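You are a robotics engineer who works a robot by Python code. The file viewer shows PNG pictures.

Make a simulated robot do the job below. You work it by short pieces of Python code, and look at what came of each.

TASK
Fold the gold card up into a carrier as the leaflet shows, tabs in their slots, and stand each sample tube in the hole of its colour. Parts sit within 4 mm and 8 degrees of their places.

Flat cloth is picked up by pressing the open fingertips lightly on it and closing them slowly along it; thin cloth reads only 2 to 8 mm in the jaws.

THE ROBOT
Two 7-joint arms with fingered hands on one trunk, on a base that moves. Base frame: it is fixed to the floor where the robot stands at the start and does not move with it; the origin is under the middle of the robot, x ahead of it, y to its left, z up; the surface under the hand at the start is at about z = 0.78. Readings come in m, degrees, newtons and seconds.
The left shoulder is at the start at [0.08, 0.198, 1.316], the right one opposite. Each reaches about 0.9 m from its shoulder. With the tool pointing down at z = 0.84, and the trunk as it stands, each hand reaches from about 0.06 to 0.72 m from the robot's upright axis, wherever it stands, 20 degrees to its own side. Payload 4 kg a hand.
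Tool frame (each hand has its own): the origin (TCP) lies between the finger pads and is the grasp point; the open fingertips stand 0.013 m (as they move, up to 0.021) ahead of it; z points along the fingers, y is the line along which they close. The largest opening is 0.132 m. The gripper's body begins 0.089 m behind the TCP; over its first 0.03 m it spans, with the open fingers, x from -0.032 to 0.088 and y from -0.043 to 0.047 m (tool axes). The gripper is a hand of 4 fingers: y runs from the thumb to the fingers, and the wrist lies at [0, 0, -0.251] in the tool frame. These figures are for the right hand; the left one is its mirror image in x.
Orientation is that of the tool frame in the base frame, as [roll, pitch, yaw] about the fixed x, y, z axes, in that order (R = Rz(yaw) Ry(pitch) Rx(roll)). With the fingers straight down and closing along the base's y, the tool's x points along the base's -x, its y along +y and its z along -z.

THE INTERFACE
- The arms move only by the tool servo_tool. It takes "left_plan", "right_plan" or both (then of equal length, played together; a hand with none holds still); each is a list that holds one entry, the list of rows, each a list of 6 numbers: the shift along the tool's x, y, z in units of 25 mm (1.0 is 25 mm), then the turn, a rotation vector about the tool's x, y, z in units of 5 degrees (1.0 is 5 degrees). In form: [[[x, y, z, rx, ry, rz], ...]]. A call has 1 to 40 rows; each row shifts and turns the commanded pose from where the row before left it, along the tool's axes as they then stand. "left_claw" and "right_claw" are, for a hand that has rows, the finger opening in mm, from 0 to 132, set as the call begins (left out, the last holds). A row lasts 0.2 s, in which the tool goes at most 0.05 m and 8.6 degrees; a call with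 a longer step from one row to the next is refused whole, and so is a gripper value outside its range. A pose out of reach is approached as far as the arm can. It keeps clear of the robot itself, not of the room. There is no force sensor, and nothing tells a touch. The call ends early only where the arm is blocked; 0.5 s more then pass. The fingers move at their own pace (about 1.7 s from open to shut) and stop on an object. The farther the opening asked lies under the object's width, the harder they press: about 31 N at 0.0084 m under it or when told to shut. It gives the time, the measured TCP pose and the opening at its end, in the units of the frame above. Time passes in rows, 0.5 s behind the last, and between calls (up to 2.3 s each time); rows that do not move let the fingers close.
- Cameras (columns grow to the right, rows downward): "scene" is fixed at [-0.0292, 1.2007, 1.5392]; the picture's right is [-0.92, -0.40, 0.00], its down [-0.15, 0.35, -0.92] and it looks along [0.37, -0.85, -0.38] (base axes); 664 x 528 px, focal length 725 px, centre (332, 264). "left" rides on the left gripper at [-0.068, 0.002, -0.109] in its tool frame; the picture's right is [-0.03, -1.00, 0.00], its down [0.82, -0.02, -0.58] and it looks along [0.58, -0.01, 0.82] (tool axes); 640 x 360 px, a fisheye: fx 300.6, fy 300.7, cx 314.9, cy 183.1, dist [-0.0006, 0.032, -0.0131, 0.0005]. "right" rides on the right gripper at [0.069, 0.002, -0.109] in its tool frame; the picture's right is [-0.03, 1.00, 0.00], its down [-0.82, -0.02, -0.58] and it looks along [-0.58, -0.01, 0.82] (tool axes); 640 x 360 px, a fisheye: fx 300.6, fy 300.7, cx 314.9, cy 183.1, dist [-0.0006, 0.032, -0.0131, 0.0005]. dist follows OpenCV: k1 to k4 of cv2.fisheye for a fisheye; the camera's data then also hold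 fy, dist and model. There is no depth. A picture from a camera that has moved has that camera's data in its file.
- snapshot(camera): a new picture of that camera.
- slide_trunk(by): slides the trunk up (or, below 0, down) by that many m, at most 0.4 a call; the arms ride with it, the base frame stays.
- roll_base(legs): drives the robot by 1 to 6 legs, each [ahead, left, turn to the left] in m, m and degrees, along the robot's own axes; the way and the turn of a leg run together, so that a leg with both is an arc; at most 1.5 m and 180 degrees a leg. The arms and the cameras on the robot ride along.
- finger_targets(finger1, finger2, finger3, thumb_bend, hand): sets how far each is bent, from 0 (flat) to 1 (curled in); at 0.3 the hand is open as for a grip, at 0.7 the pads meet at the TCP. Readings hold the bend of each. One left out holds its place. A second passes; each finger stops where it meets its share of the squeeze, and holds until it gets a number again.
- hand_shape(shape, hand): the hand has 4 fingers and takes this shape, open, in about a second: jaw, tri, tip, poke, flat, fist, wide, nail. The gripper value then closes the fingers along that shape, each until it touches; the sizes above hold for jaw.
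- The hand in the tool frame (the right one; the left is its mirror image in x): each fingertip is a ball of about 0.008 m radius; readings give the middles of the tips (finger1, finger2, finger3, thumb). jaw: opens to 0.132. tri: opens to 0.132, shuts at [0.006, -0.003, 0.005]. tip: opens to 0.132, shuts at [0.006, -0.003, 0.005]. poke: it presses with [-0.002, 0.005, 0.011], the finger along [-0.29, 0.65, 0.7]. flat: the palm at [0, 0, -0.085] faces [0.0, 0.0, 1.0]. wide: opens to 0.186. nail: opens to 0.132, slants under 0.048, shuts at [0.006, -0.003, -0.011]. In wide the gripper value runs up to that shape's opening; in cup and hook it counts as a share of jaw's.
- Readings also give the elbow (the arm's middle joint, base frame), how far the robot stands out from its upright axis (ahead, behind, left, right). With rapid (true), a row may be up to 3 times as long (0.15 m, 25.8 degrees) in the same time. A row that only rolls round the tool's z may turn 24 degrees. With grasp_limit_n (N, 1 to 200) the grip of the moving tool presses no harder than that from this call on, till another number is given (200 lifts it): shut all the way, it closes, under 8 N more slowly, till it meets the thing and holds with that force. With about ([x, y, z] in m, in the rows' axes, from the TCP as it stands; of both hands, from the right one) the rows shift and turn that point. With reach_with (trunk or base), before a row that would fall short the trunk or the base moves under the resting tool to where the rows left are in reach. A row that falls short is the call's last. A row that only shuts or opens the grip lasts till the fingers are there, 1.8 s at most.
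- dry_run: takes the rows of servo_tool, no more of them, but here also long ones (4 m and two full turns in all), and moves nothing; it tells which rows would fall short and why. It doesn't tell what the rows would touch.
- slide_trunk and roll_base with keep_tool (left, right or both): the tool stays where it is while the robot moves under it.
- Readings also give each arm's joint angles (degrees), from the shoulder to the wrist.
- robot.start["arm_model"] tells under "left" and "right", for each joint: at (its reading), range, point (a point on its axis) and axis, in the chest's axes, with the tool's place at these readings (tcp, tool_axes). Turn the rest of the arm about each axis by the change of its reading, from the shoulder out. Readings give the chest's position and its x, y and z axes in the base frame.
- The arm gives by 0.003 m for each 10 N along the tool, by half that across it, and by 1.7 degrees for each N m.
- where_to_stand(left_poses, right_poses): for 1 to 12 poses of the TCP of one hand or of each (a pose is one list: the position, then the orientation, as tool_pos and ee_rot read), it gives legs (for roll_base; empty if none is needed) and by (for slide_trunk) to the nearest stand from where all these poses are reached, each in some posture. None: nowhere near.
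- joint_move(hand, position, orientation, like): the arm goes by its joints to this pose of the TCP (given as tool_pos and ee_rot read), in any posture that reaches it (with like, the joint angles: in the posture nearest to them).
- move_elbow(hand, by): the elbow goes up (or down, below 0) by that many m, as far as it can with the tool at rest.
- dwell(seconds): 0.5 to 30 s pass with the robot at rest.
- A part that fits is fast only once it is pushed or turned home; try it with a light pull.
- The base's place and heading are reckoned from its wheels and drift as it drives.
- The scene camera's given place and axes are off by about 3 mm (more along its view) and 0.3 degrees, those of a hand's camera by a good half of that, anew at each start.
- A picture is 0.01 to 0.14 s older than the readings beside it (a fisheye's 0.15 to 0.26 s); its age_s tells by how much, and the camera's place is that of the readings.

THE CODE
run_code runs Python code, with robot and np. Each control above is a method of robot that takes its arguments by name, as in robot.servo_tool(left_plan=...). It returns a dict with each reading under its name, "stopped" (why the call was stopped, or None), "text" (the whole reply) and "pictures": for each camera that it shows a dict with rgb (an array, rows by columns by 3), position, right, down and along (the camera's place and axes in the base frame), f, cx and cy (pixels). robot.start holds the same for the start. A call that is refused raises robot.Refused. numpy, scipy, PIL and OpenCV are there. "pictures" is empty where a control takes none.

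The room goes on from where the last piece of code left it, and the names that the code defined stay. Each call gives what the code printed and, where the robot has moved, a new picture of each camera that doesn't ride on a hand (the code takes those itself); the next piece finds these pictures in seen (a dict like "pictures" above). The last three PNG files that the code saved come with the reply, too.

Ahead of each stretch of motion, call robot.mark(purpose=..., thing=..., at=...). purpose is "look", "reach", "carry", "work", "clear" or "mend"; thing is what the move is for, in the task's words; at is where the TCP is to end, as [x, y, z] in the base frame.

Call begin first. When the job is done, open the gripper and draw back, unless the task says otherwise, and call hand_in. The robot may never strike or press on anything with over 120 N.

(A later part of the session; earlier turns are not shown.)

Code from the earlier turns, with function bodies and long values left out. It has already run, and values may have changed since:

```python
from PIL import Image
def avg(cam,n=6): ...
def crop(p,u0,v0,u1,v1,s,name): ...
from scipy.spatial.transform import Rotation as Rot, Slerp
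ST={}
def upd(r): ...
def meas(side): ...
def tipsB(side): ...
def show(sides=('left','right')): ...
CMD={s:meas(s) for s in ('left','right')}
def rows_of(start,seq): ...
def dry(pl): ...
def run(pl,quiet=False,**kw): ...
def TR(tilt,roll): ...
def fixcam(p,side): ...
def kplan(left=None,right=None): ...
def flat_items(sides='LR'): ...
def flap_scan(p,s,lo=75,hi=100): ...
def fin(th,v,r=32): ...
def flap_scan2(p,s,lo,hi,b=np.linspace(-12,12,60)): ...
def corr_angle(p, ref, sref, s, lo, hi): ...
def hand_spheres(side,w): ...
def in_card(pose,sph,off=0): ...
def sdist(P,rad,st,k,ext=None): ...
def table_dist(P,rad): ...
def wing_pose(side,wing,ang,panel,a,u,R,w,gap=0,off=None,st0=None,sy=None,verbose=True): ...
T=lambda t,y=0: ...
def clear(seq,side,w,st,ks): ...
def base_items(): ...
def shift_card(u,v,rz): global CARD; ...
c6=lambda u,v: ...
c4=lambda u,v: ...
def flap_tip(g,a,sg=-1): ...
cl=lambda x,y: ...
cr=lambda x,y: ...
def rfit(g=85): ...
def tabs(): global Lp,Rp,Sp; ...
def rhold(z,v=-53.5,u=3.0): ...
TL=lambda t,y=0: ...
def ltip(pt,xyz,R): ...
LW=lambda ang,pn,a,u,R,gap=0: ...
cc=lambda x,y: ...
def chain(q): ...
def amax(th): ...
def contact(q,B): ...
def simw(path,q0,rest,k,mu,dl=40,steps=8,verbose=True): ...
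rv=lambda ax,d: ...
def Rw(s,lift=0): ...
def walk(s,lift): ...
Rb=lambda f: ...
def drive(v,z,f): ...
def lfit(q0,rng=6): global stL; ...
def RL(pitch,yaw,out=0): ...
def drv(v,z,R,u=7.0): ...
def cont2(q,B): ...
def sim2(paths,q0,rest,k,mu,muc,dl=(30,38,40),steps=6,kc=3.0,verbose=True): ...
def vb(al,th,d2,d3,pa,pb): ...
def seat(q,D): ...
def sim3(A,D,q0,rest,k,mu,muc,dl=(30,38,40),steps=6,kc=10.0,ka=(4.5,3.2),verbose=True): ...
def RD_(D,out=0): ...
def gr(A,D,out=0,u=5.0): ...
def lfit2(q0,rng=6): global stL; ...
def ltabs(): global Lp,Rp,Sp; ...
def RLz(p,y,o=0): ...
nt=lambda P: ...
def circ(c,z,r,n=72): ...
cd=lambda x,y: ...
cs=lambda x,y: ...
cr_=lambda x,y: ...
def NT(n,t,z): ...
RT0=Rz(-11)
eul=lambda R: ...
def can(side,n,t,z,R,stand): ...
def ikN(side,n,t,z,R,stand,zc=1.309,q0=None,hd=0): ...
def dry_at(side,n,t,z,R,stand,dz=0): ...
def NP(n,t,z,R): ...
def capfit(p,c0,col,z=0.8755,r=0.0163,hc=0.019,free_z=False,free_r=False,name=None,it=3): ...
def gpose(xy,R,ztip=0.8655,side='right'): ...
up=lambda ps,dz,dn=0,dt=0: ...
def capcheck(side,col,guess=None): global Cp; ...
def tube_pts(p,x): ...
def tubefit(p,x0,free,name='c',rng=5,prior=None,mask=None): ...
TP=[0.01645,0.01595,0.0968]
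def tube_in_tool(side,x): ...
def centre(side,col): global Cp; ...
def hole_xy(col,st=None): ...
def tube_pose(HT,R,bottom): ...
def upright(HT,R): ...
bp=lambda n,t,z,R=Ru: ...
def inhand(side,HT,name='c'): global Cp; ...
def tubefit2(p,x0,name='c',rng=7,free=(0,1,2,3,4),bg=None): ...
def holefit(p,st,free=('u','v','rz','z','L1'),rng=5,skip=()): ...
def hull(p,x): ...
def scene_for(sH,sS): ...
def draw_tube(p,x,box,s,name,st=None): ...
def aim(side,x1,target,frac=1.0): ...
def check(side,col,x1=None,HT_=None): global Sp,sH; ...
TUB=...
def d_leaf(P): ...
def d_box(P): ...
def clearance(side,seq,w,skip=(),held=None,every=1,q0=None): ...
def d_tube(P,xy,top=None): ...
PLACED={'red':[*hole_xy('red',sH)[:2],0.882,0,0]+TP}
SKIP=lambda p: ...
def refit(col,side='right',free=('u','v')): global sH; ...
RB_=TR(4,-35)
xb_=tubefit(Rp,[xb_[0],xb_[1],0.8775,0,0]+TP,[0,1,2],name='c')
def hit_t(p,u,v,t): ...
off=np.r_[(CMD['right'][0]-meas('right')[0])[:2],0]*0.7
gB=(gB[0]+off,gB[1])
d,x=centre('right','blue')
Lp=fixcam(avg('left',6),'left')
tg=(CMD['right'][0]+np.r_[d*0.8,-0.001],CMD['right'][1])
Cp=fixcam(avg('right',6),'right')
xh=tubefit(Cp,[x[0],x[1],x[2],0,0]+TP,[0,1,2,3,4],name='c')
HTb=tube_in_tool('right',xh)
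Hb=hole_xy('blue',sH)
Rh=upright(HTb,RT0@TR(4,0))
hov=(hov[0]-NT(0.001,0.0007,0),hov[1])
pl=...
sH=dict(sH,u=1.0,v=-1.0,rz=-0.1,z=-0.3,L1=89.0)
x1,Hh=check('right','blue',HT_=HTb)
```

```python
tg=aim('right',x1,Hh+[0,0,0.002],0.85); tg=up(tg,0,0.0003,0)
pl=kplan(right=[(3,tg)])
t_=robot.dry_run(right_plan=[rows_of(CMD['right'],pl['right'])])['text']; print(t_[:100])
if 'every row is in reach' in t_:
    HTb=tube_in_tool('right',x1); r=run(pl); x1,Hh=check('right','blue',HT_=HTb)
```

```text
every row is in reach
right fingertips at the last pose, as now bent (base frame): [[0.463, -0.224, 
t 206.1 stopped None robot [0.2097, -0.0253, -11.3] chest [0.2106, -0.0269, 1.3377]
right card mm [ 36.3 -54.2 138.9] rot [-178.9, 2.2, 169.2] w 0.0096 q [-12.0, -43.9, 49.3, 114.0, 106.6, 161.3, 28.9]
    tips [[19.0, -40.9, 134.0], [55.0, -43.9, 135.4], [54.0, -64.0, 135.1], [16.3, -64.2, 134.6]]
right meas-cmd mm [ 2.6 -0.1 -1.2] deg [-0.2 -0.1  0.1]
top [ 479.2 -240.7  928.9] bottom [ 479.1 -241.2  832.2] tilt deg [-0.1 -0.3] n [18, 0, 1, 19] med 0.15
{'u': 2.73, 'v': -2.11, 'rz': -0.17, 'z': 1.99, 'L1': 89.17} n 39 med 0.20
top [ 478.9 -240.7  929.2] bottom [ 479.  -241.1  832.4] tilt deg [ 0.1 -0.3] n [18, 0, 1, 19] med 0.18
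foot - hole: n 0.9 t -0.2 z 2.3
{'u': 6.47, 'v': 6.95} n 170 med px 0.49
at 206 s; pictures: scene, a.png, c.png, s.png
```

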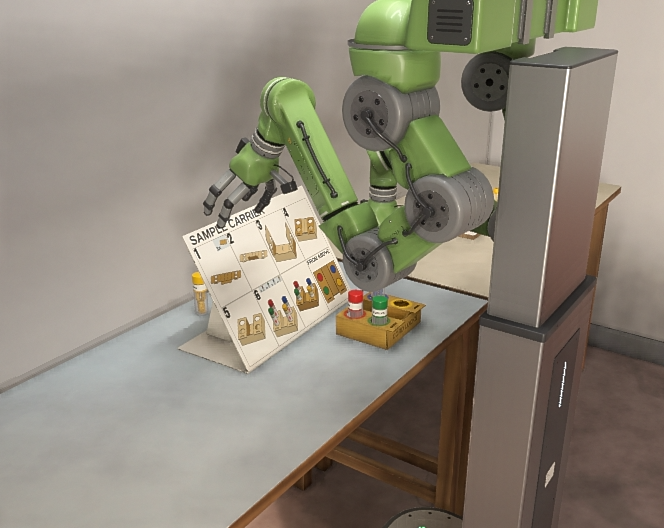

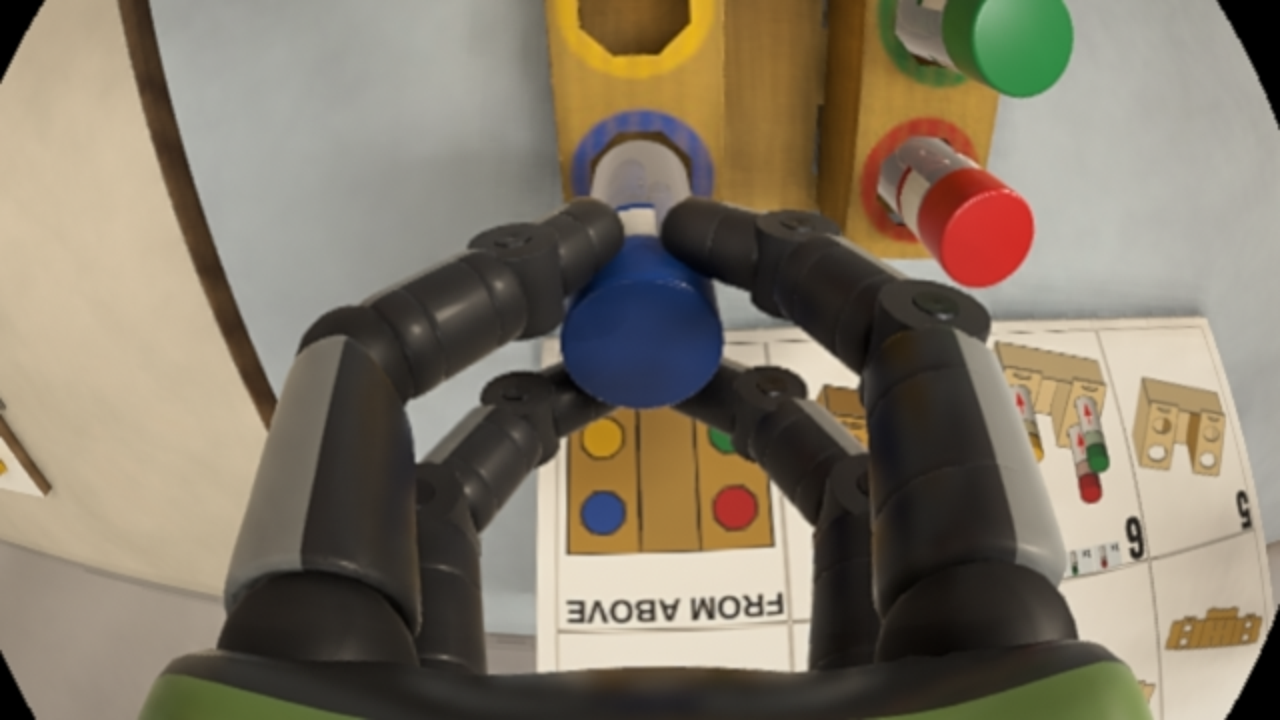

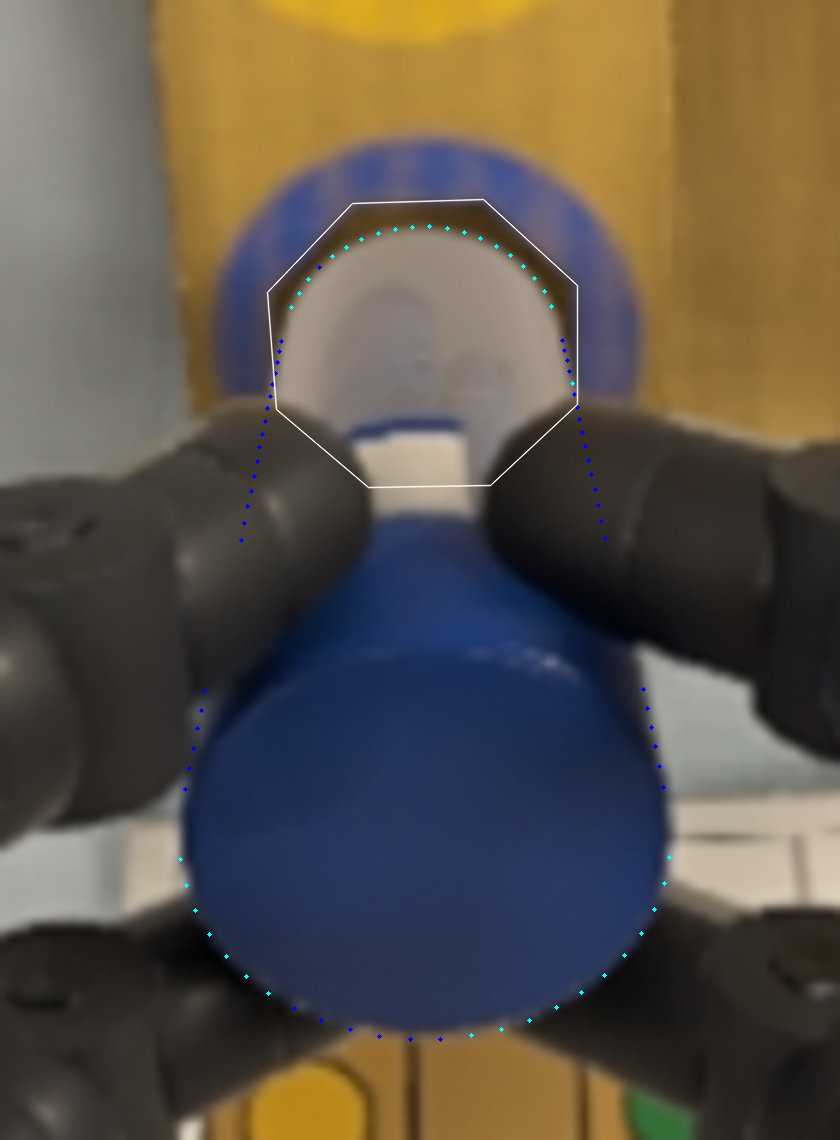

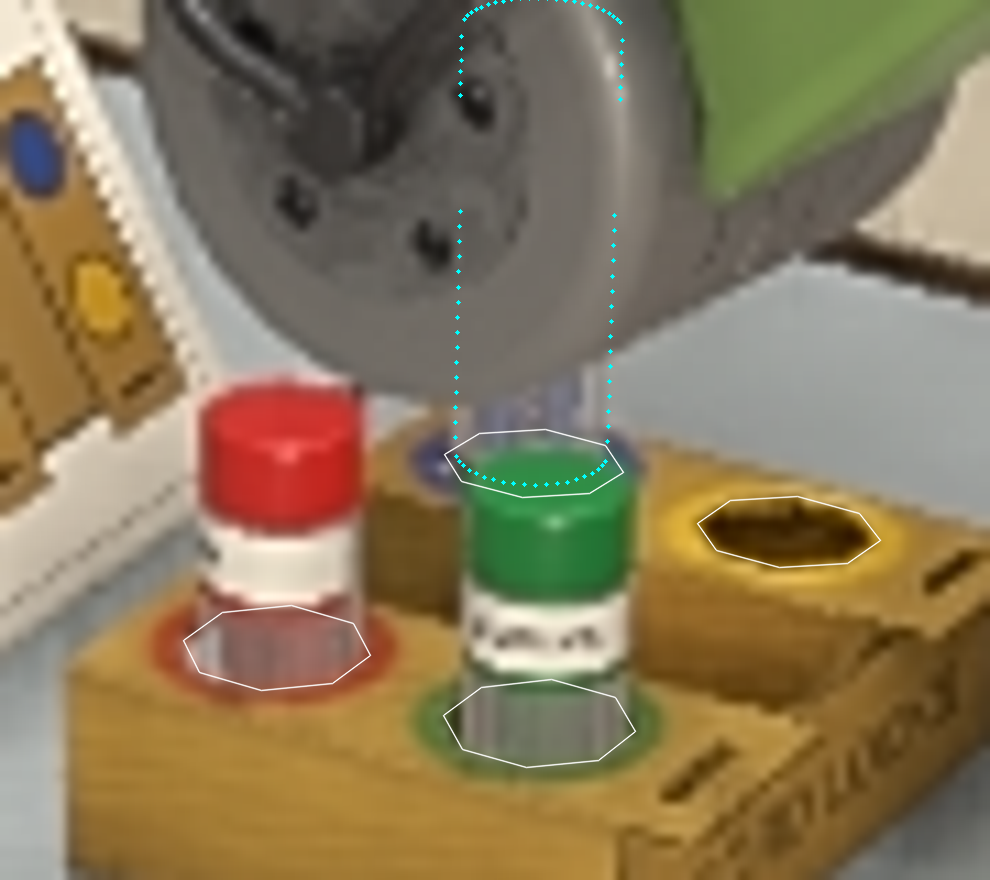

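```python
t1=up(CMD['right'],-0.002,-0.0003,0); t2=up(t1,-0.013)
r=run(kplan(right=[(2,t1),(6,t2)]))
Cp=fixcam(avg('right',6),'right'); Image.fromarray(Cp['rgb']).resize((1280,720),Image.BICUBIC).save('a.png')
Sp=avg('scene',8); crop(Sp,330,270,430,355,10,'b')
```

```text
t 207.8 stopped None robot [0.2097, -0.0253, -11.3] chest [0.2106, -0.0269, 1.3377]
right card mm [ 34.1 -53.6 123.2] rot [-178.9, 2.2, 169.2] w 0.0096 q [-12.0, -40.3, 42.0, 116.6, 110.0, 157.6, 32.4]
    tips [[16.8, -40.2, 118.3], [52.7, -43.3, 119.7], [51.8, -63.4, 119.4], [14.1, -63.6, 118.9]]
right meas-cmd mm [ 0.7  0.5 -1.9] deg [-0.2 -0.1  0.1]
at 208 s; pictures: scene, a.png, b.png
```

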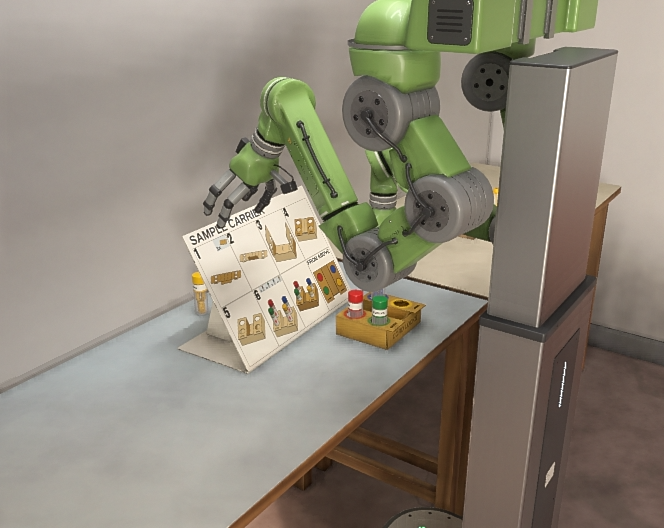

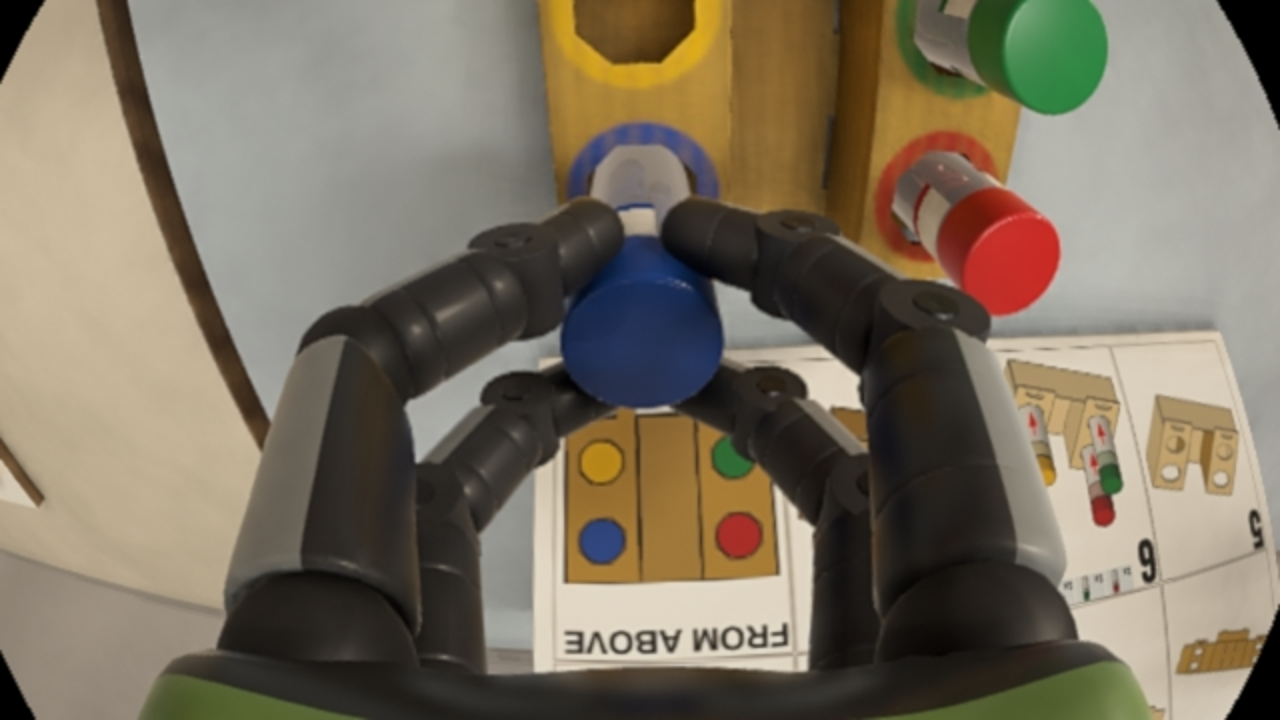

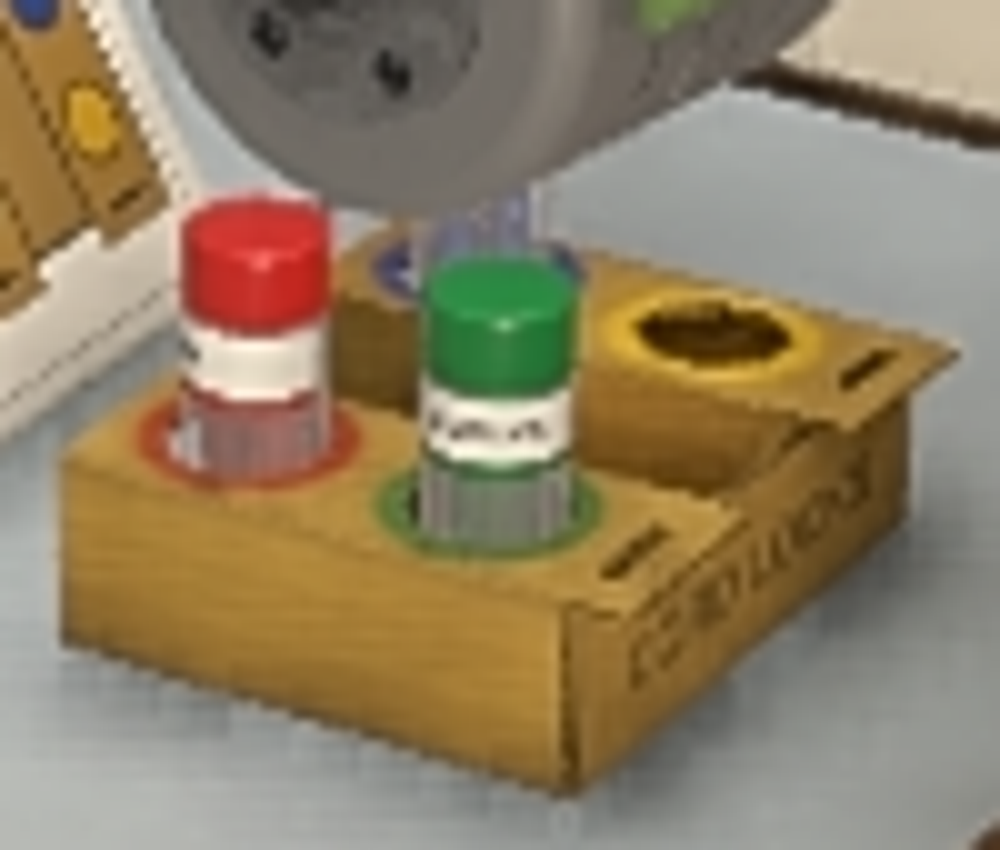

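```python
r=run(kplan(right=[(4,up(CMD['right'],-0.028)),(7,up(CMD['right'],-0.0338))]))
Cp=fixcam(avg('right',6),'right'); Image.fromarray(Cp['rgb']).resize((1280,720),Image.BICUBIC).save('a.png')
Sp=avg('scene',8); crop(Sp,330,270,430,355,10,'b')
```

```text
t 209.7 stopped None robot [0.2097, -0.0253, -11.3] chest [0.2106, -0.0269, 1.3377]
right card mm [ 35.3 -54.   91.3] rot [-178.9, 2.2, 169.2] w 0.0097 q [-11.9, -34.3, 29.3, 119.6, 118.5, 147.7, 40.8]
    tips [[18.1, -40.6, 86.4], [54.0, -43.7, 87.8], [53.1, -63.8, 87.5], [15.4, -64.0, 87.0]]
right meas-cmd mm [2.  0.1 0. ] deg [-0.2 -0.1  0.1]
at 210 s; pictures: scene, a.png, b.png
```

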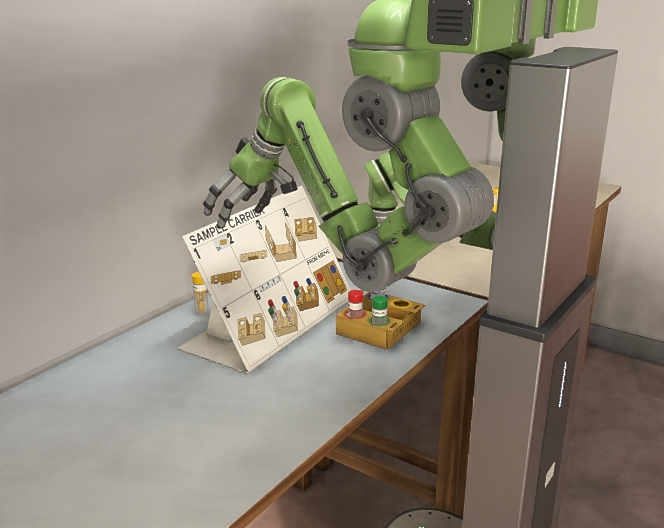

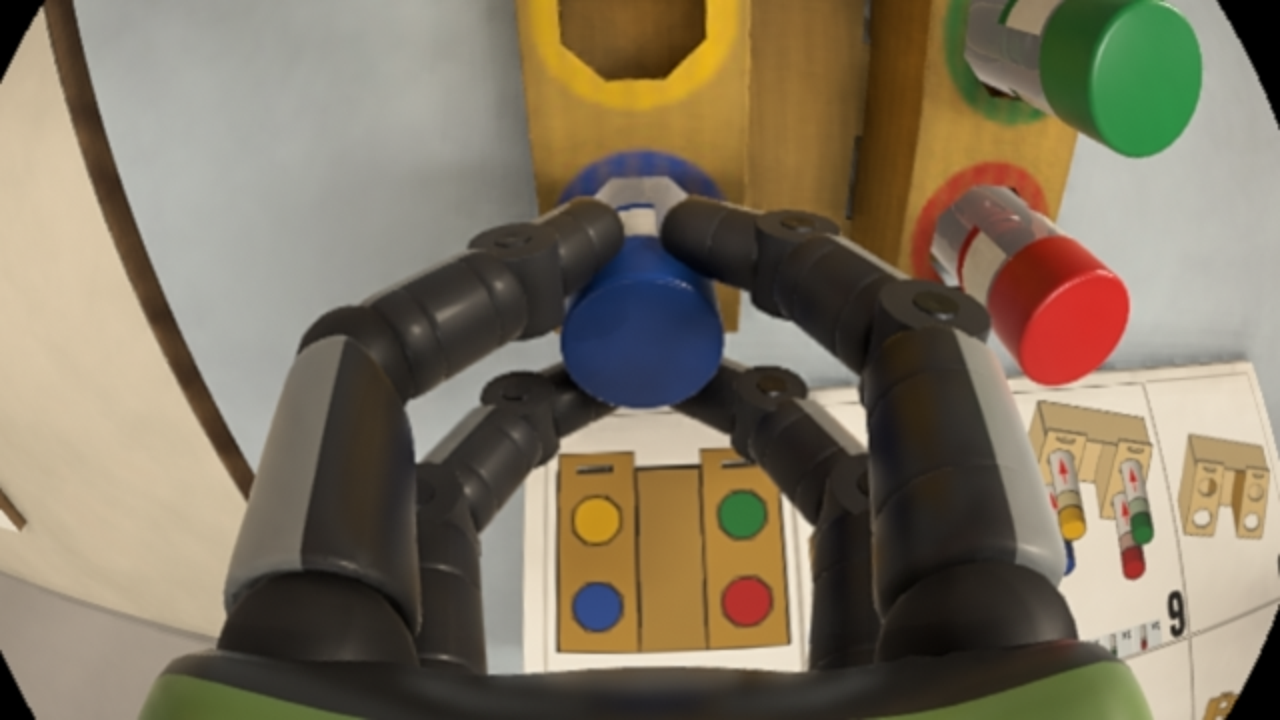

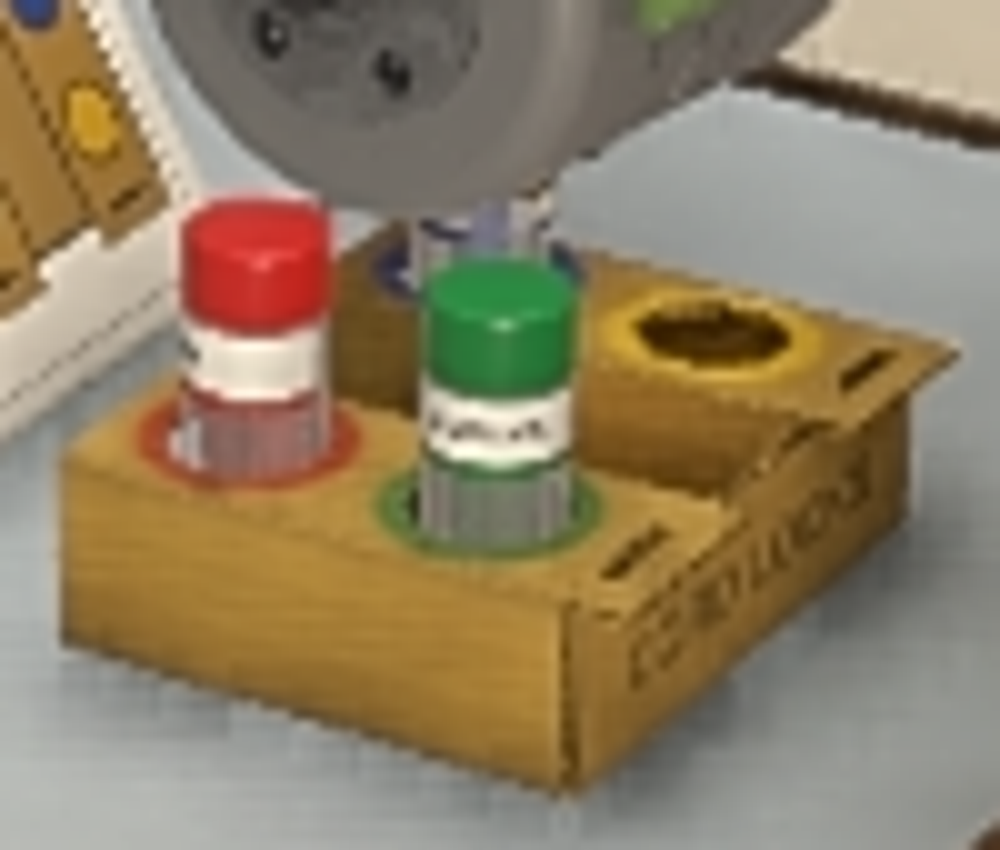

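```python
robot.mark(purpose='clear',thing='blue sample tube',at=[float(v) for v in CMD['right'][0]])
r=run(kplan(right=[(3,CMD['right'])]),right_claw=46)
d,x=centre('right','blue')
TUB['blue']=hole_xy('blue',sH)[:2]; PLACED['blue']=[*x[:3],0,0]+TP
for yaw in (20,30,40,-30):
    RY=TR(3,180+yaw); gY=gpose(TUB['yellow'],RY,ztip=0.8655,side='left'); print('yaw',yaw)
    clearance('left',[up(gY,z) for z in (0.19,0.13,0.08,0.06,0.04,0.0)],42)
```

```text
t 211.7 stopped None robot [0.2097, -0.0253, -11.3] chest [0.2106, -0.0269, 1.3377]
right card mm [ 35.2 -53.9  91.3] rot [-178.9, 2.2, 169.2] w 0.0458 q [-11.9, -34.3, 29.3, 119.6, 118.5, 147.7, 40.8]
    tips [[17.6, -22.7, 85.2], [54.8, -23.3, 86.8], [53.0, -85.5, 87.6], [17.1, -84.7, 85.4]]
right meas-cmd mm [1.8 0.2 0. ] deg [-0.2 -0.1  0.1]
blue [ 479.1 -241.4  877.5   16.    18. ] nt [ 0.5164 -0.1455] n 71 med 0.87
top [ 476.6 -240.1  882.1] tilt deg [0. 0.] r,L [16.45 15.95 96.8 ] n [24, 10, 12, 0] med 0.32
tube minus tips mm [-1.8  1.1] tips under top 15.9
yaw 20
0 [0.8671 0.0826] 1.06 {'leaf': 69, 'wall': 24} elb [0.572  0.1474] 1.209 [-13, 44, 31, 41, 118, 150, 21] 
1 [0.8671 0.0826] 1.0 {'leaf': 50, 'wall': 24} elb [0.5636 0.1493] 1.177 [-13, 41, 24, 45, 127, 138, 30] 
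2 [0.8671 0.0826] 0.95 {'leaf': 16, 'wall': 24, 'yellow': 58} elb [0.5577 0.1506] 1.158 [-13, 41, 19, 45, 134, 128, 37] 
3 [0.8671 0.0826] 0.93 {'leaf': 14, 'arm-leaf': 72, 'wall': 24, 'yellow': 39} elb [0.556 0.151] 1.152 [-13, 41, 17, 45, 136, 123, 40] 
4 [0.8671 0.0826] 0.91 {'leaf': 21, 'arm-leaf': 57, 'wall': 24, 'yellow': 21} elb [0.555  0.1513] 1.148 [-13, 42, 14, 44, 139, 119, 43] 
5 [0.8671 0.0826] 0.87 {'leaf': 42, 'arm-leaf': 29, 'wall': 24, 'yellow': 8} elb [0.5554 0.1512] 1.143 [-13, 44, 9, 40, 144, 109, 48] 
yaw 30
0 [0.8671 0.0826] 1.06 {'leaf': 65, 'wall': 19} elb [0.5719 0.1474] 1.209 [-13, 44, 31, 41, 118, 150, 11] 
1 [0.8671 0.0826] 1.0 {'leaf': 52, 'wall': 19} elb [0.5636 0.1493] 1.177 [-13, 41, 25, 45, 127, 138, 20] 
2 [0.8671 0.0826] 0.95 {'leaf': 21, 'wall': 19, 'yellow': 58} elb [0.5577 0.1506] 1.158 [-13, 41, 19, 45, 134, 128, 27] 
3 [0.8671 0.0826] 0.93 {'leaf': 19, 'arm-leaf': 72, 'wall': 19, 'yellow': 39} elb [0.556 0.151] 1.152 [-13, 41, 17, 44, 136, 123, 30] 
4 [0.8671 0.0826] 0.91 {'leaf': 26, 'arm-leaf': 57, 'wall': 19, 'yellow': 21} elb [0.555  0.1513] 1.148 [-13, 42, 14, 44, 139, 119, 33] 
5 [0.8671 0.0826] 0.87 {'leaf': 46, 'arm-leaf': 29, 'wall': 19, 'yellow': 8} elb [0.5554 0.1512] 1.143 [-13, 44, 9, 40, 144, 109, 38] 
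yaw 40
0 [0.8671 0.0826] 1.06 {'leaf': 61, 'wall': 14} elb [0.5719 0.1474] 1.209 [-13, 44, 31, 41, 118, 150, 1] 
1 [0.8671 0.0826] 1.0 {'leaf': 47, 'wall': 14} elb [0.5635 0.1493] 1.177 [-13, 41, 25, 45, 127, 138, 10] 
2 [0.8671 0.0826] 0.95 {'leaf': 28, 'wall': 14, 'yellow': 58} elb [0.5576 0.1506] 1.158 [-13, 41, 19, 45, 134, 128, 17] 
3 [0.8671 0.0826] 0.93 {'leaf': 26, 'arm-leaf': 72, 'wall': 14, 'yellow': 39} elb [0.556 0.151] 1.152 [-13, 41, 17, 44, 137, 123, 20] 
4 [0.8671 0.0826] 0.91 {'leaf': 32, 'arm-leaf': 57, 'wall': 14, 'yellow': 21} elb [0.5549 0.1512] 1.148 [-13, 42, 14, 43, 139, 119, 23] 
5 [0.8671 0.0826] 0.87 {'leaf': 52, 'arm-leaf': 29, 'wall': 14, 'yellow': 8} elb [0.5554 0.1512] 1.143 [-13, 44, 9, 40, 144, 109, 28] 
yaw -30
0 [0.8671 0.0826] 1.06 {'leaf': 66, 'wall': 19} elb [0.5722 0.1473] 1.208 [-13, 44, 31, 42, 117, 150, 71] 
1 [0.8671 0.0826] 1.0 {'leaf': 52, 'wall': 19} elb [0.5637 0.1493] 1.176 [-13, 42, 24, 45, 127, 138, 80] 
2 [0.8671 0.0826] 0.95 {'leaf': 19, 'wall': 19, 'yellow': 58} elb [0.5577 0.1506] 1.157 [-13, 41, 18, 45, 134, 128, 87] 
3 [0.8671 0.0826] 0.93 {'leaf': 17, 'arm-leaf': 72, 'wall': 19, 'yellow': 39} elb [0.556 0.151] 1.152 [-13, 41, 16, 45, 136, 123, 90] 
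4 [0.8671 0.0826] 0.91 {'leaf': 24, 'arm-leaf': 57, 'wall': 19, 'yellow': 21} elb [0.5549 0.1513] 1.147 [-13, 42, 14, 44, 139, 119, 92] 
5 [0.8671 0.0826] 0.87 {'leaf': 44, 'arm-leaf': 29, 'wall': 19, 'yellow': 8} elb [0.5553 0.1512] 1.142 [-13, 44, 8, 41, 144, 109, 98]
at 212 s; pictures: scene, a.png, c.png
```

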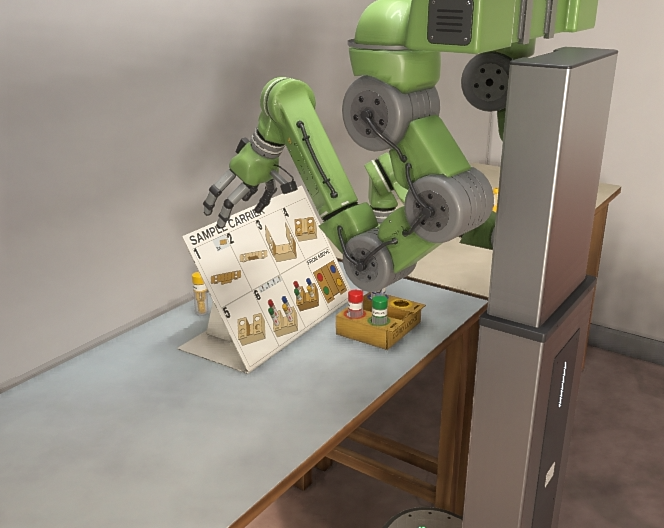

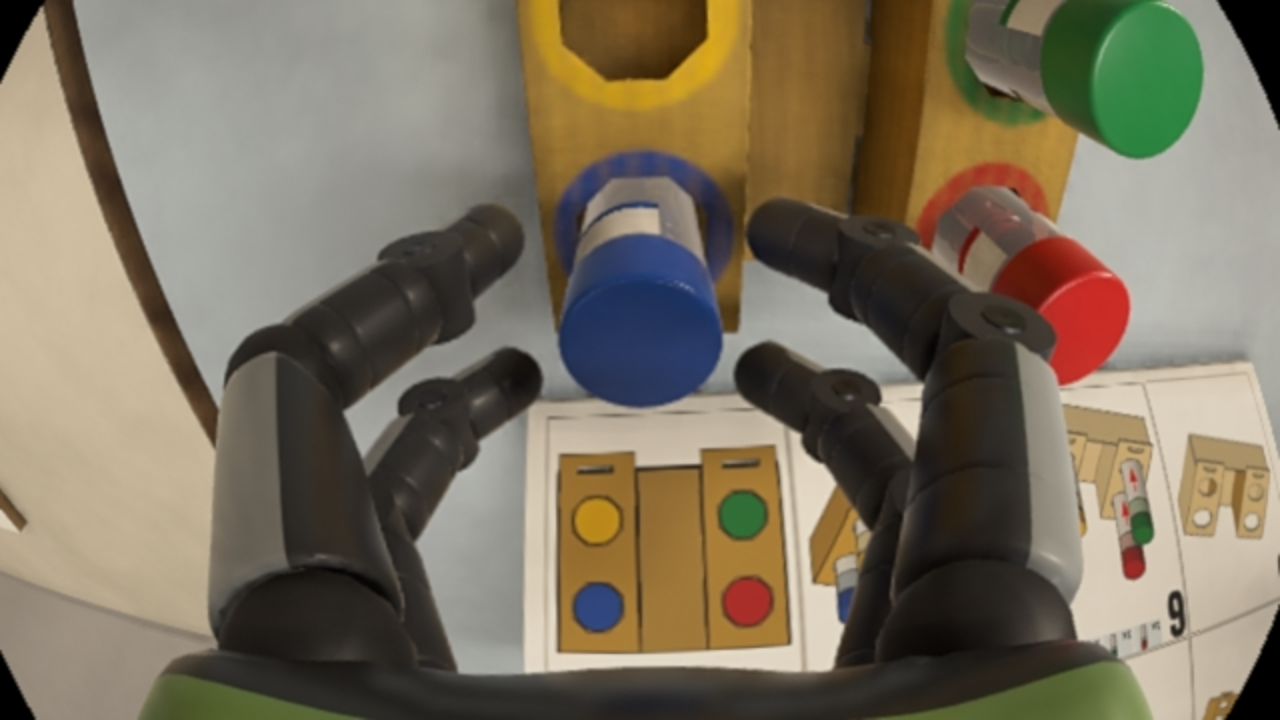

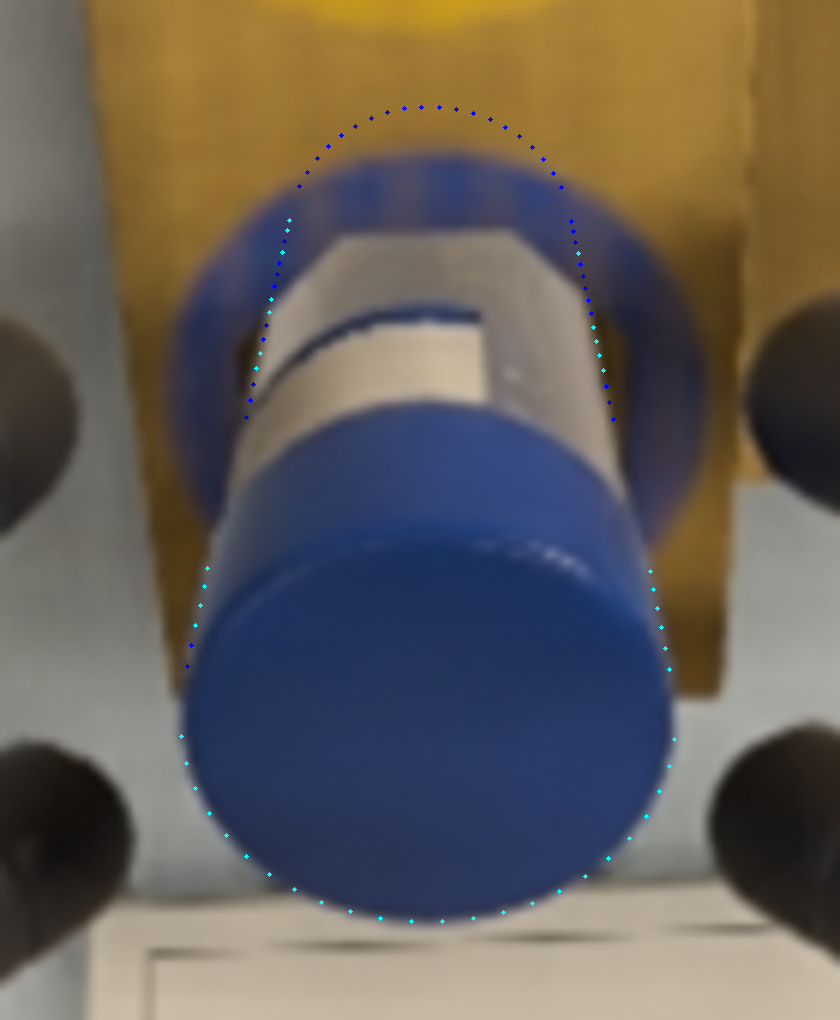

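```python
RY=TR(3,210); gY=gpose(TUB['yellow'],RY,ztip=0.8655,side='left')
kl=[(3,CMD['left']),(8,NP(0.77,0.135,1.115,TR(17,195))),(12,NP(0.855,0.095,1.075,TR(6,207))),(16,up(gY,0.12)),(22,up(gY,0.042))]
kr=[(4,up(CMD['right'],0.045)),(8,NP(0.575,-0.23,0.945,TR(12,0))),(14,NP(0.60,-0.42,0.97,TR(20,0)))]
pl=kplan(left=kl,right=kr)
q=clearance('left',pl['left'],42,every=2); clearance('right',pl['right'][:14],46); dry(pl)
HTy=(np.array([0,0,-0.010]),np.array([-0.05,0,0.9987]))
Hy=hole_xy('yellow',sH); print(nt(Hy))
for n_,t_,z_ in ((0.86,0.07,1.15),(0.76,0.03,1.165),(0.65,-0.04,1.12),(0.55,-0.11,1.05),(0.47,-0.14,0.99),(0.452,-0.146,0.93)):
    for zc in (1.337,1.40):
        out=[]
        for pit in (3,10,17,24):
            qq,e,er,_=ikN('left',n_,t_,z_,TR(pit,190),(0.211,0.015),zc=zc,q0=q); out.append((pit,round(e+er,1),int(qq[2]),int(qq[5])))
        print(n_,t_,z_,zc,out,np.round(qq))
```

```text
0 [0.6427 0.1875] 1.109 {} elb [0.3068 0.2099] 1.093 [-6, -41, 76, 110, 115, 149, 33] 
2 [0.6427 0.1875] 1.109 {} elb [0.3068 0.2099] 1.093 [-6, -41, 76, 110, 115, 149, 33] 
4 [0.6765 0.1739] 1.111 {} elb [0.3467 0.2041] 1.112 [-7, -34, 82, 95, 112, 153, 27] 
6 [0.742 0.147] 1.114 {'leaf': 56} elb [0.4223 0.1889] 1.153 [-10, -13, 84, 66, 108, 158, 17] 
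8 [0.7953 0.1239] 1.111 {'leaf': 47} elb [0.4835 0.1741] 1.186 [-11, 8, 74, 48, 108, 158, 12] 
10 [0.8431 0.102 ] 1.089 {'leaf': 56, 'wall': 50} elb [0.5367 0.1601] 1.208 [-12, 28, 55, 38, 115, 152, 13] 
12 [0.8599 0.0903] 1.057 {'leaf': 57, 'wall': 29} elb [0.555  0.1533] 1.208 [-12, 36, 44, 36, 122, 144, 17] 
14 [0.8662 0.0836] 1.01 {'leaf': 52, 'wall': 20} elb [0.56   0.1504] 1.193 [-13, 38, 35, 36, 129, 135, 22] 
16 [0.8671 0.0826] 0.973 {'leaf': 32, 'wall': 19} elb [0.558  0.1506] 1.179 [-13, 38, 30, 37, 133, 128, 27] 
18 [0.8671 0.0826] 0.939 {'leaf': 19, 'wall': 19, 'yellow': 47} elb [0.5556 0.1511] 1.166 [-13, 38, 26, 37, 137, 122, 31] 
20 [0.8671 0.0826] 0.916 {'leaf': 23, 'arm-leaf': 65, 'wall': 19, 'yellow': 26} elb [0.5547 0.1513] 1.159 [-13, 39, 23, 36, 140, 117, 34] 
21 [0.8671 0.0826] 0.912 {'leaf': 25, 'arm-leaf': 62, 'wall': 19, 'yellow': 23} elb [0.5547 0.1513] 1.159 [-13, 39, 22, 36, 140, 116, 34] 
0 [ 0.5134 -0.1456] 0.877 {'box': 31, 'green': 48, 'blue': 9, 'red': 38} elb [ 0.2182 -0.1973] 1.03 [-11, -35, 31, 119, 117, 150, 39] 
1 [ 0.5134 -0.1456] 0.889 {'box': 44, 'green': 51, 'blue': 9, 'red': 42} elb [ 0.2211 -0.1967] 1.034 [-11, -37, 35, 119, 113, 154, 35] 
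2 [ 0.5134 -0.1456] 0.904 {'box': 59, 'green': 58, 'blue': 15, 'red': 50} elb [ 0.2242 -0.1961] 1.041 [-11, -39, 41, 117, 109, 159, 31] 
3 [ 0.5134 -0.1456] 0.916 {'box': 71, 'green': 63, 'blue': 25, 'red': 56} elb [ 0.226  -0.1957] 1.049 [-11, -42, 46, 115, 106, 162, 28] 
4 [ 0.522  -0.1538] 0.925 {'box': 79, 'green': 77, 'blue': 27, 'red': 66} elb [ 0.23   -0.1924] 1.05 [-9, -42, 48, 115, 106, 162, 25] 
5 [ 0.5416 -0.1746] 0.932 {'blue': 33} elb [ 0.2397 -0.1858] 1.046 [-3, -39, 46, 116, 109, 160, 22] 
6 [ 0.5625 -0.202 ] 0.939 {'blue': 45} elb [ 0.2524 -0.1806] 1.04 [4, -35, 43, 117, 113, 157, 18] 
7 [ 0.575 -0.23 ] 0.945 {'blue': 66} elb [ 0.2626 -0.178 ] 1.036 [11, -32, 41, 118, 117, 154, 14] 
8 [ 0.5804 -0.2624] 0.951 {} elb [ 0.2725 -0.1776] 1.034 [19, -30, 41, 118, 120, 154, 9] 
9 [ 0.586  -0.3027] 0.956 {} elb [ 0.2885 -0.1829] 1.033 [27, -27, 40, 116, 123, 154, 1] 
10 [ 0.5913 -0.3448] 0.962 {} elb [ 0.3069 -0.1957] 1.033 [35, -22, 40, 112, 125, 154, -5] 
11 [ 0.5958 -0.3825] 0.966 {} elb [ 0.3228 -0.2127] 1.035 [41, -18, 39, 109, 128, 154, -10] 
12 [ 0.5989 -0.4096] 0.969 {} elb [ 0.3333 -0.2274] 1.037 [45, -14, 38, 106, 130, 154, -12] 
13 [ 0.6  -0.42] 0.97 {} elb [ 0.3371 -0.2335] 1.038 [46, -12, 38, 104, 131, 154, -13] 
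22 rows; every row is in reach
left fingertips at the last pose, as now bent (base frame): [[0.818, -0.114, 0.906], [0.845, -0.137, 0.907], [0.915, -0.057, 0.91], [0.888, -0.034, 0.908]]
right fingertips at the last pose, as now bent (base frame): [[0.502, -0.493, 0.959], [0.535, -0.499, 0.971], [0.523, -0.56, 0.971], [0.49, -0.554, 0.958]]
[ 0.4549 -0.1464]
0.86 0.07 1.15 1.337 [(3, np.float64(0.0), 49, 151), (10, np.float64(0.0), 56, 148), (17, np.float64(0.0), 55, 148), (24, np.float64(0.0), 55, 143)] [-17.  26.  55.  53. 116. 143.  37.]
0.86 0.07 1.15 1.4 [(3, np.float64(0.0), 42, 147), (10, np.float64(0.0), 50, 141), (17, np.float64(0.0), 50, 138), (24, np.float64(0.0), 49, 133)] [-17.  20.  49.  59. 124. 133.  45.]
0.76 0.03 1.165 1.337 [(3, np.float64(0.0), 89, 161), (10, np.float64(0.0), 92, 155), (17, np.float64(0.0), 92, 153), (24, np.float64(0.0), 85, 151)] [-26.   2.  86.  49. 105. 152.  37.]
0.76 0.03 1.165 1.4 [(3, np.float64(0.0), 84, 153), (10, np.float64(0.0), 83, 151), (17, np.float64(0.0), 77, 150), (24, np.float64(0.0), 69, 147)] [-26.  -0.  69.  66. 109. 148.  40.]
0.65 -0.04 1.12 1.337 [(3, np.float64(33.5), 92, 161), (10, np.float64(19.5), 92, 161), (17, np.float64(5.3), 92, 161), (24, np.float64(0.0), 92, 152)] [-44. -19.  93.  60.  97. 153.  50.]
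0.65 -0.04 1.12 1.4 [(3, np.float64(0.0), 92, 158), (10, np.float64(0.0), 90, 153), (17, np.float64(0.0), 82, 151), (24, np.float64(0.0), 72, 148)] [-44. -17.  73.  76. 102. 148.  54.]
0.55 -0.11 1.05 1.337 [(3, np.float64(6.4), 92, 161), (10, np.float64(0.0), 92, 158), (17, np.float64(0.0), 89, 153), (24, np.float64(0.0), 82, 150)] [-64. -24.  82.  68.  94. 151.  69.]
0.55 -0.11 1.05 1.4 [(3, np.float64(0.0), 79, 153), (10, np.float64(0.0), 74, 150), (17, np.float64(0.0), 68, 147), (24, np.float64(0.0), 61, 143)] [-64. -19.  61.  81. 100. 144.  77.]
0.47 -0.14 0.99 1.337 [(3, np.float64(0.0), 84, 154), (10, np.float64(0.0), 80, 152), (17, np.float64(0.0), 76, 150), (24, np.float64(0.0), 71, 148)] [-77. -24.  71.  73.  94. 148.  86.]
0.47 -0.14 0.99 1.4 [(3, np.float64(0.0), 70, 142), (10, np.float64(0.0), 58, 145), (17, np.float64(0.0), 55, 142), (24, np.float64(0.0), 51, 138)] [-77. -18.  51.  82. 102. 139.  95.]
0.452 -0.146 0.93 1.337 [(3, np.float64(0.0), 71, 143), (10, np.float64(0.0), 63, 144), (17, np.float64(0.0), 57, 143), (24, np.float64(0.0), 53, 140)] [-80. -19.  54.  80. 100. 141.  96.]
0.452 -0.146 0.93 1.4 [(3, np.float64(0.0), 46, 137), (10, np.float64(0.0), 47, 132), (17, np.float64(0.0), 50, 127), (24, np.float64(0.0), 44, 126)] [-80. -17.  44.  79. 111. 126. 110.]
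at 212 s; pictures: scene
```

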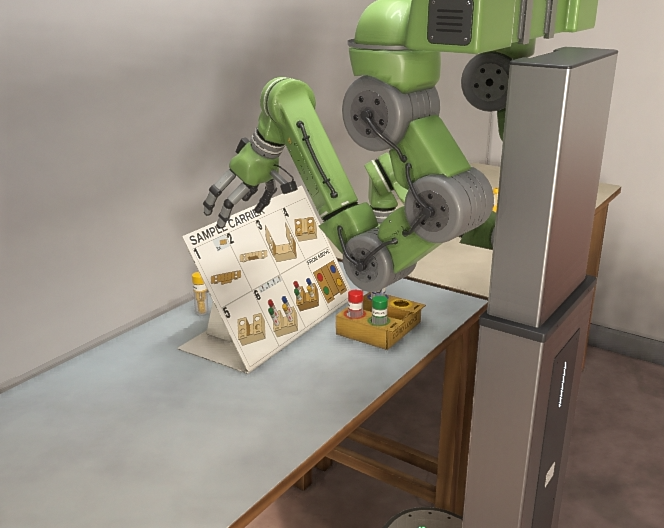

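```python
for zc in (1.39,1.40):
    qq,e,er,pts=ikN('left',0.8671,0.0826,0.870,RY,(0.211,0.015),zc=zc,q0=q); print(zc,np.round(qq),e,er,np.round(pts[3:6],3).tolist())
robot.mark(purpose='clear',thing='blue sample tube',at=[float(v) for v in CMD['right'][0]+[0,0,0.055]])
r=upd(robot.slide_trunk(by=0.055)); show()
for s in ('left','right'): CMD[s]=meas(s)
kl=[(4,NP(0.75,0.145,1.135,TR(19,194))),(8,NP(0.85,0.098,1.08,TR(6,207))),(12,up(gY,0.12)),(18,up(gY,0.042))]
kr=[(4,NP(0.575,-0.225,0.95,TR(10,0))),(11,NP(0.58,-0.46,0.99,TR(20,0)))]
pl=kplan(left=kl,right=kr)
q=clearance('left',pl['left'],42,every=2); clearance('right',pl['right'][:11],46); dry(pl)
```

```text
1.39 [-13.  51.   3.  26. 152.  91.  46.] 0.00021467866759428578 5.376520609237037e-05 [[0.569, 0.149, 1.213], [0.656, 0.129, 1.16], [0.854, 0.083, 1.121]]
1.4 [-13.  55.  -2.  23. 154.  87.  48.] 0.0003919685050190159 0.00010733277394079766 [[0.574, 0.147, 1.23], [0.658, 0.128, 1.172], [0.854, 0.083, 1.121]]
t 212.9 stopped None robot [0.2097, -0.0253, -11.3] chest [0.2102, -0.0286, 1.3923]
left card mm [171.1 275.  384.4] rot [-180.0, -31.9, -11.2] w 0.0892 q [-5.7, -41.4, 75.7, 111.1, 115.0, 149.8, 31.9]
    tips [[157.2, 222.4, 370.3], [187.3, 222.1, 390.0], [190.0, 327.9, 389.3], [159.9, 328.5, 370.7]]
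right card mm [ 33.8 -53.7 145.2] rot [-178.9, 2.2, 169.2] w 0.0458 q [-12.0, -36.6, 32.9, 117.4, 120.0, 145.8, 42.4]
    tips [[16.1, -22.5, 139.1], [53.3, -23.1, 140.7], [51.6, -85.2, 141.5], [15.6, -84.4, 139.3]]
0 [0.6548 0.1824] 1.162 {} elb [0.3207 0.2066] 1.152 [-6, -38, 77, 105, 114, 151, 30] 
2 [0.7187 0.1578] 1.145 {} elb [0.3916 0.1946] 1.176 [-8, -21, 78, 80, 112, 154, 22] 
4 [0.7788 0.1325] 1.124 {'leaf': 59} elb [0.4587 0.1797] 1.199 [-10, 0, 69, 60, 113, 153, 17] 
6 [0.8351 0.1066] 1.096 {'leaf': 55, 'wall': 58} elb [0.5221 0.1634] 1.226 [-11, 22, 52, 45, 120, 145, 18] 
8 [0.8568 0.0923] 1.06 {'leaf': 55, 'wall': 32} elb [0.5454 0.1551] 1.231 [-12, 32, 39, 40, 128, 136, 23] 
10 [0.8658 0.0839] 1.011 {'leaf': 51, 'wall': 20} elb [0.5542 0.1509] 1.225 [-12, 37, 29, 37, 135, 125, 29] 
12 [0.8671 0.0826] 0.973 {'leaf': 32, 'wall': 19} elb [0.5546 0.1504] 1.215 [-12, 38, 24, 36, 140, 117, 33] 
14 [0.8671 0.0826] 0.939 {'leaf': 19, 'wall': 19, 'yellow': 47} elb [0.555  0.1503] 1.208 [-12, 40, 19, 35, 144, 110, 37] 
16 [0.8671 0.0826] 0.916 {'leaf': 23, 'arm-leaf': 80, 'wall': 19, 'yellow': 26} elb [0.5568 0.1499] 1.206 [-12, 42, 15, 33, 146, 105, 40] 
17 [0.8671 0.0826] 0.912 {'leaf': 25, 'arm-leaf': 78, 'wall': 19, 'yellow': 23} elb [0.5573 0.1498] 1.205 [-12, 42, 14, 32, 147, 104, 40] 
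0 [ 0.5224 -0.1528] 0.928 {'green': 78, 'blue': 31, 'red': 66} elb [ 0.2197 -0.1968] 1.087 [-10, -36, 33, 117, 121, 145, 41] 
1 [ 0.5419 -0.1721] 0.935 {'blue': 36} elb [ 0.2292 -0.1893] 1.084 [-4, -34, 33, 117, 122, 144, 37] 
2 [ 0.5626 -0.198 ] 0.943 {'blue': 47} elb [ 0.2418 -0.1828] 1.082 [2, -31, 32, 117, 125, 142, 32] 
3 [ 0.575 -0.225] 0.95 {'blue': 68} elb [ 0.2512 -0.1788] 1.08 [9, -29, 32, 116, 127, 141, 27] 
4 [ 0.579 -0.257] 0.957 {} elb [ 0.2581 -0.1757] 1.08 [16, -28, 32, 117, 129, 140, 21] 
5 [ 0.5811 -0.298 ] 0.964 {} elb [ 0.271  -0.1762] 1.079 [26, -26, 32, 116, 132, 141, 12] 
6 [ 0.5819 -0.3428] 0.972 {} elb [ 0.2885 -0.1845] 1.079 [35, -23, 33, 113, 134, 142, 4] 
7 [ 0.5817 -0.3865] 0.979 {} elb [ 0.3059 -0.2004] 1.08 [42, -19, 33, 109, 136, 143, -3] 
8 [ 0.5811 -0.424 ] 0.985 {} elb [ 0.3196 -0.2192] 1.082 [48, -14, 33, 106, 138, 144, -8] 
9 [ 0.5803 -0.4501] 0.989 {} elb [ 0.328  -0.2346] 1.085 [52, -11, 32, 103, 140, 144, -11] 
10 [ 0.58 -0.46] 0.99 {} elb [ 0.3309 -0.2407] 1.086 [53, -10, 32, 101, 140, 144, -12] 
18 rows; every row is in reach
left fingertips at the last pose, as now bent (base frame): [[0.819, -0.112, 0.905], [0.846, -0.136, 0.907], [0.915, -0.056, 0.91], [0.888, -0.032, 0.908]]
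right fingertips at the last pose, as now bent (base frame): [[0.473, -0.529, 0.979], [0.506, -0.536, 0.992], [0.494, -0.596, 0.991], [0.461, -0.59, 0.978]]
at 213 s; pictures: scene
```

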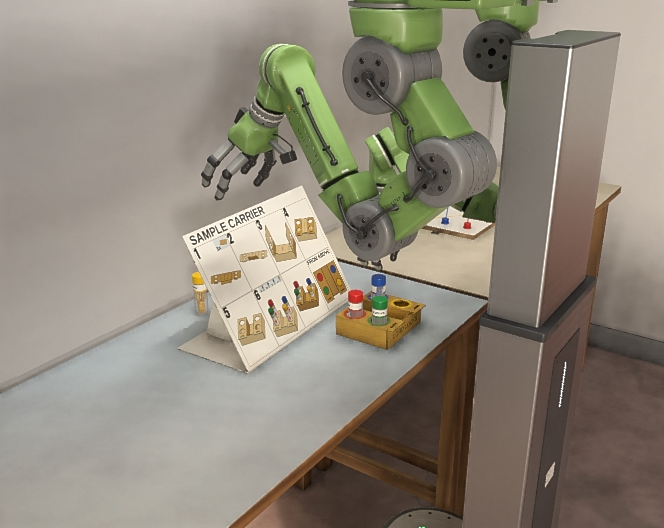

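```python
kl=[(4,NP(0.75,0.145,1.135,TR(19,194))),(8,NP(0.85,0.098,1.08,TR(6,207))),(11,up(gY,0.135)),(15,up(gY,0.08))]
pl=kplan(left=kl,right=kr); dry(pl)
robot.mark(purpose='reach',thing='yellow sample tube',at=[float(v) for v in gY[0]])
r=run(pl,left_claw=44)
Lp=fixcam(avg('left',6),'left'); Image.fromarray(Lp['rgb']).resize((1280,720),Image.BICUBIC).save('a.png')
Sp=avg('scene',8); crop(Sp,130,120,330,340,5,'b')
xy_=capfit(Lp,TUB['yellow'],'yellow',r=0.016,hc=0.018,z=0.8775); xy_=tubefit(Lp,[xy_[0],xy_[1],0.8775,0,0]+TP,[0,1,2],name='c'); print(nt(xy_), nt(tipsB('left').mean(0)))
```

```text
15 rows; every row is in reach
left fingertips at the last pose, as now bent (base frame): [[0.819, -0.112, 0.943], [0.846, -0.136, 0.945], [0.915, -0.056, 0.948], [0.888, -0.032, 0.946]]
right fingertips at the last pose, as now bent (base frame): [[0.473, -0.529, 0.979], [0.506, -0.536, 0.992], [0.494, -0.596, 0.991], [0.461, -0.59, 0.978]]
t 217.1 stopped None robot [0.2097, -0.0253, -11.3] chest [0.2138, -0.0289, 1.3953]
left card mm [391.7 165.2 171.7] rot [-178.5, -2.6, -41.1] w 0.0439 q [-12.4, 37.3, 22.8, 35.3, 142.3, 112.9, 35.7]
    tips [[361.3, 148.3, 165.1], [391.6, 130.1, 167.1], [422.5, 180.6, 168.0], [392.4, 199.8, 167.3]]
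right card mm [  92.7 -369.7  209. ] rot [179.7, 20.1, 168.7] w 0.0458 q [53.5, -14.0, 38.8, 97.3, 143.1, 140.3, -10.2]
    tips [[77.8, -338.3, 198.3], [112.7, -339.1, 211.3], [110.7, -401.3, 210.4], [77.2, -400.2, 197.3]]
left meas-cmd mm [-0.9 -0.2  1.2] deg [-0.  -0.  -0.1]
right meas-cmd mm [ 0.4  0.4 -1. ] deg [ 0.3 -0.1 -0.2]
yellow [863.6 -91.9 877.5  16.   18. ] nt [0.8653 0.0745] n 72 med 0.16
top [863.5 -92.3 877.5] tilt deg [0. 0.] r,L [16.45 15.95 96.8 ] n [24, 12, 27, 20] med 0.33
[0.8653 0.0741] [0.8665 0.0819]
at 217 s; pictures: scene, a.png, b.png, c.png
```

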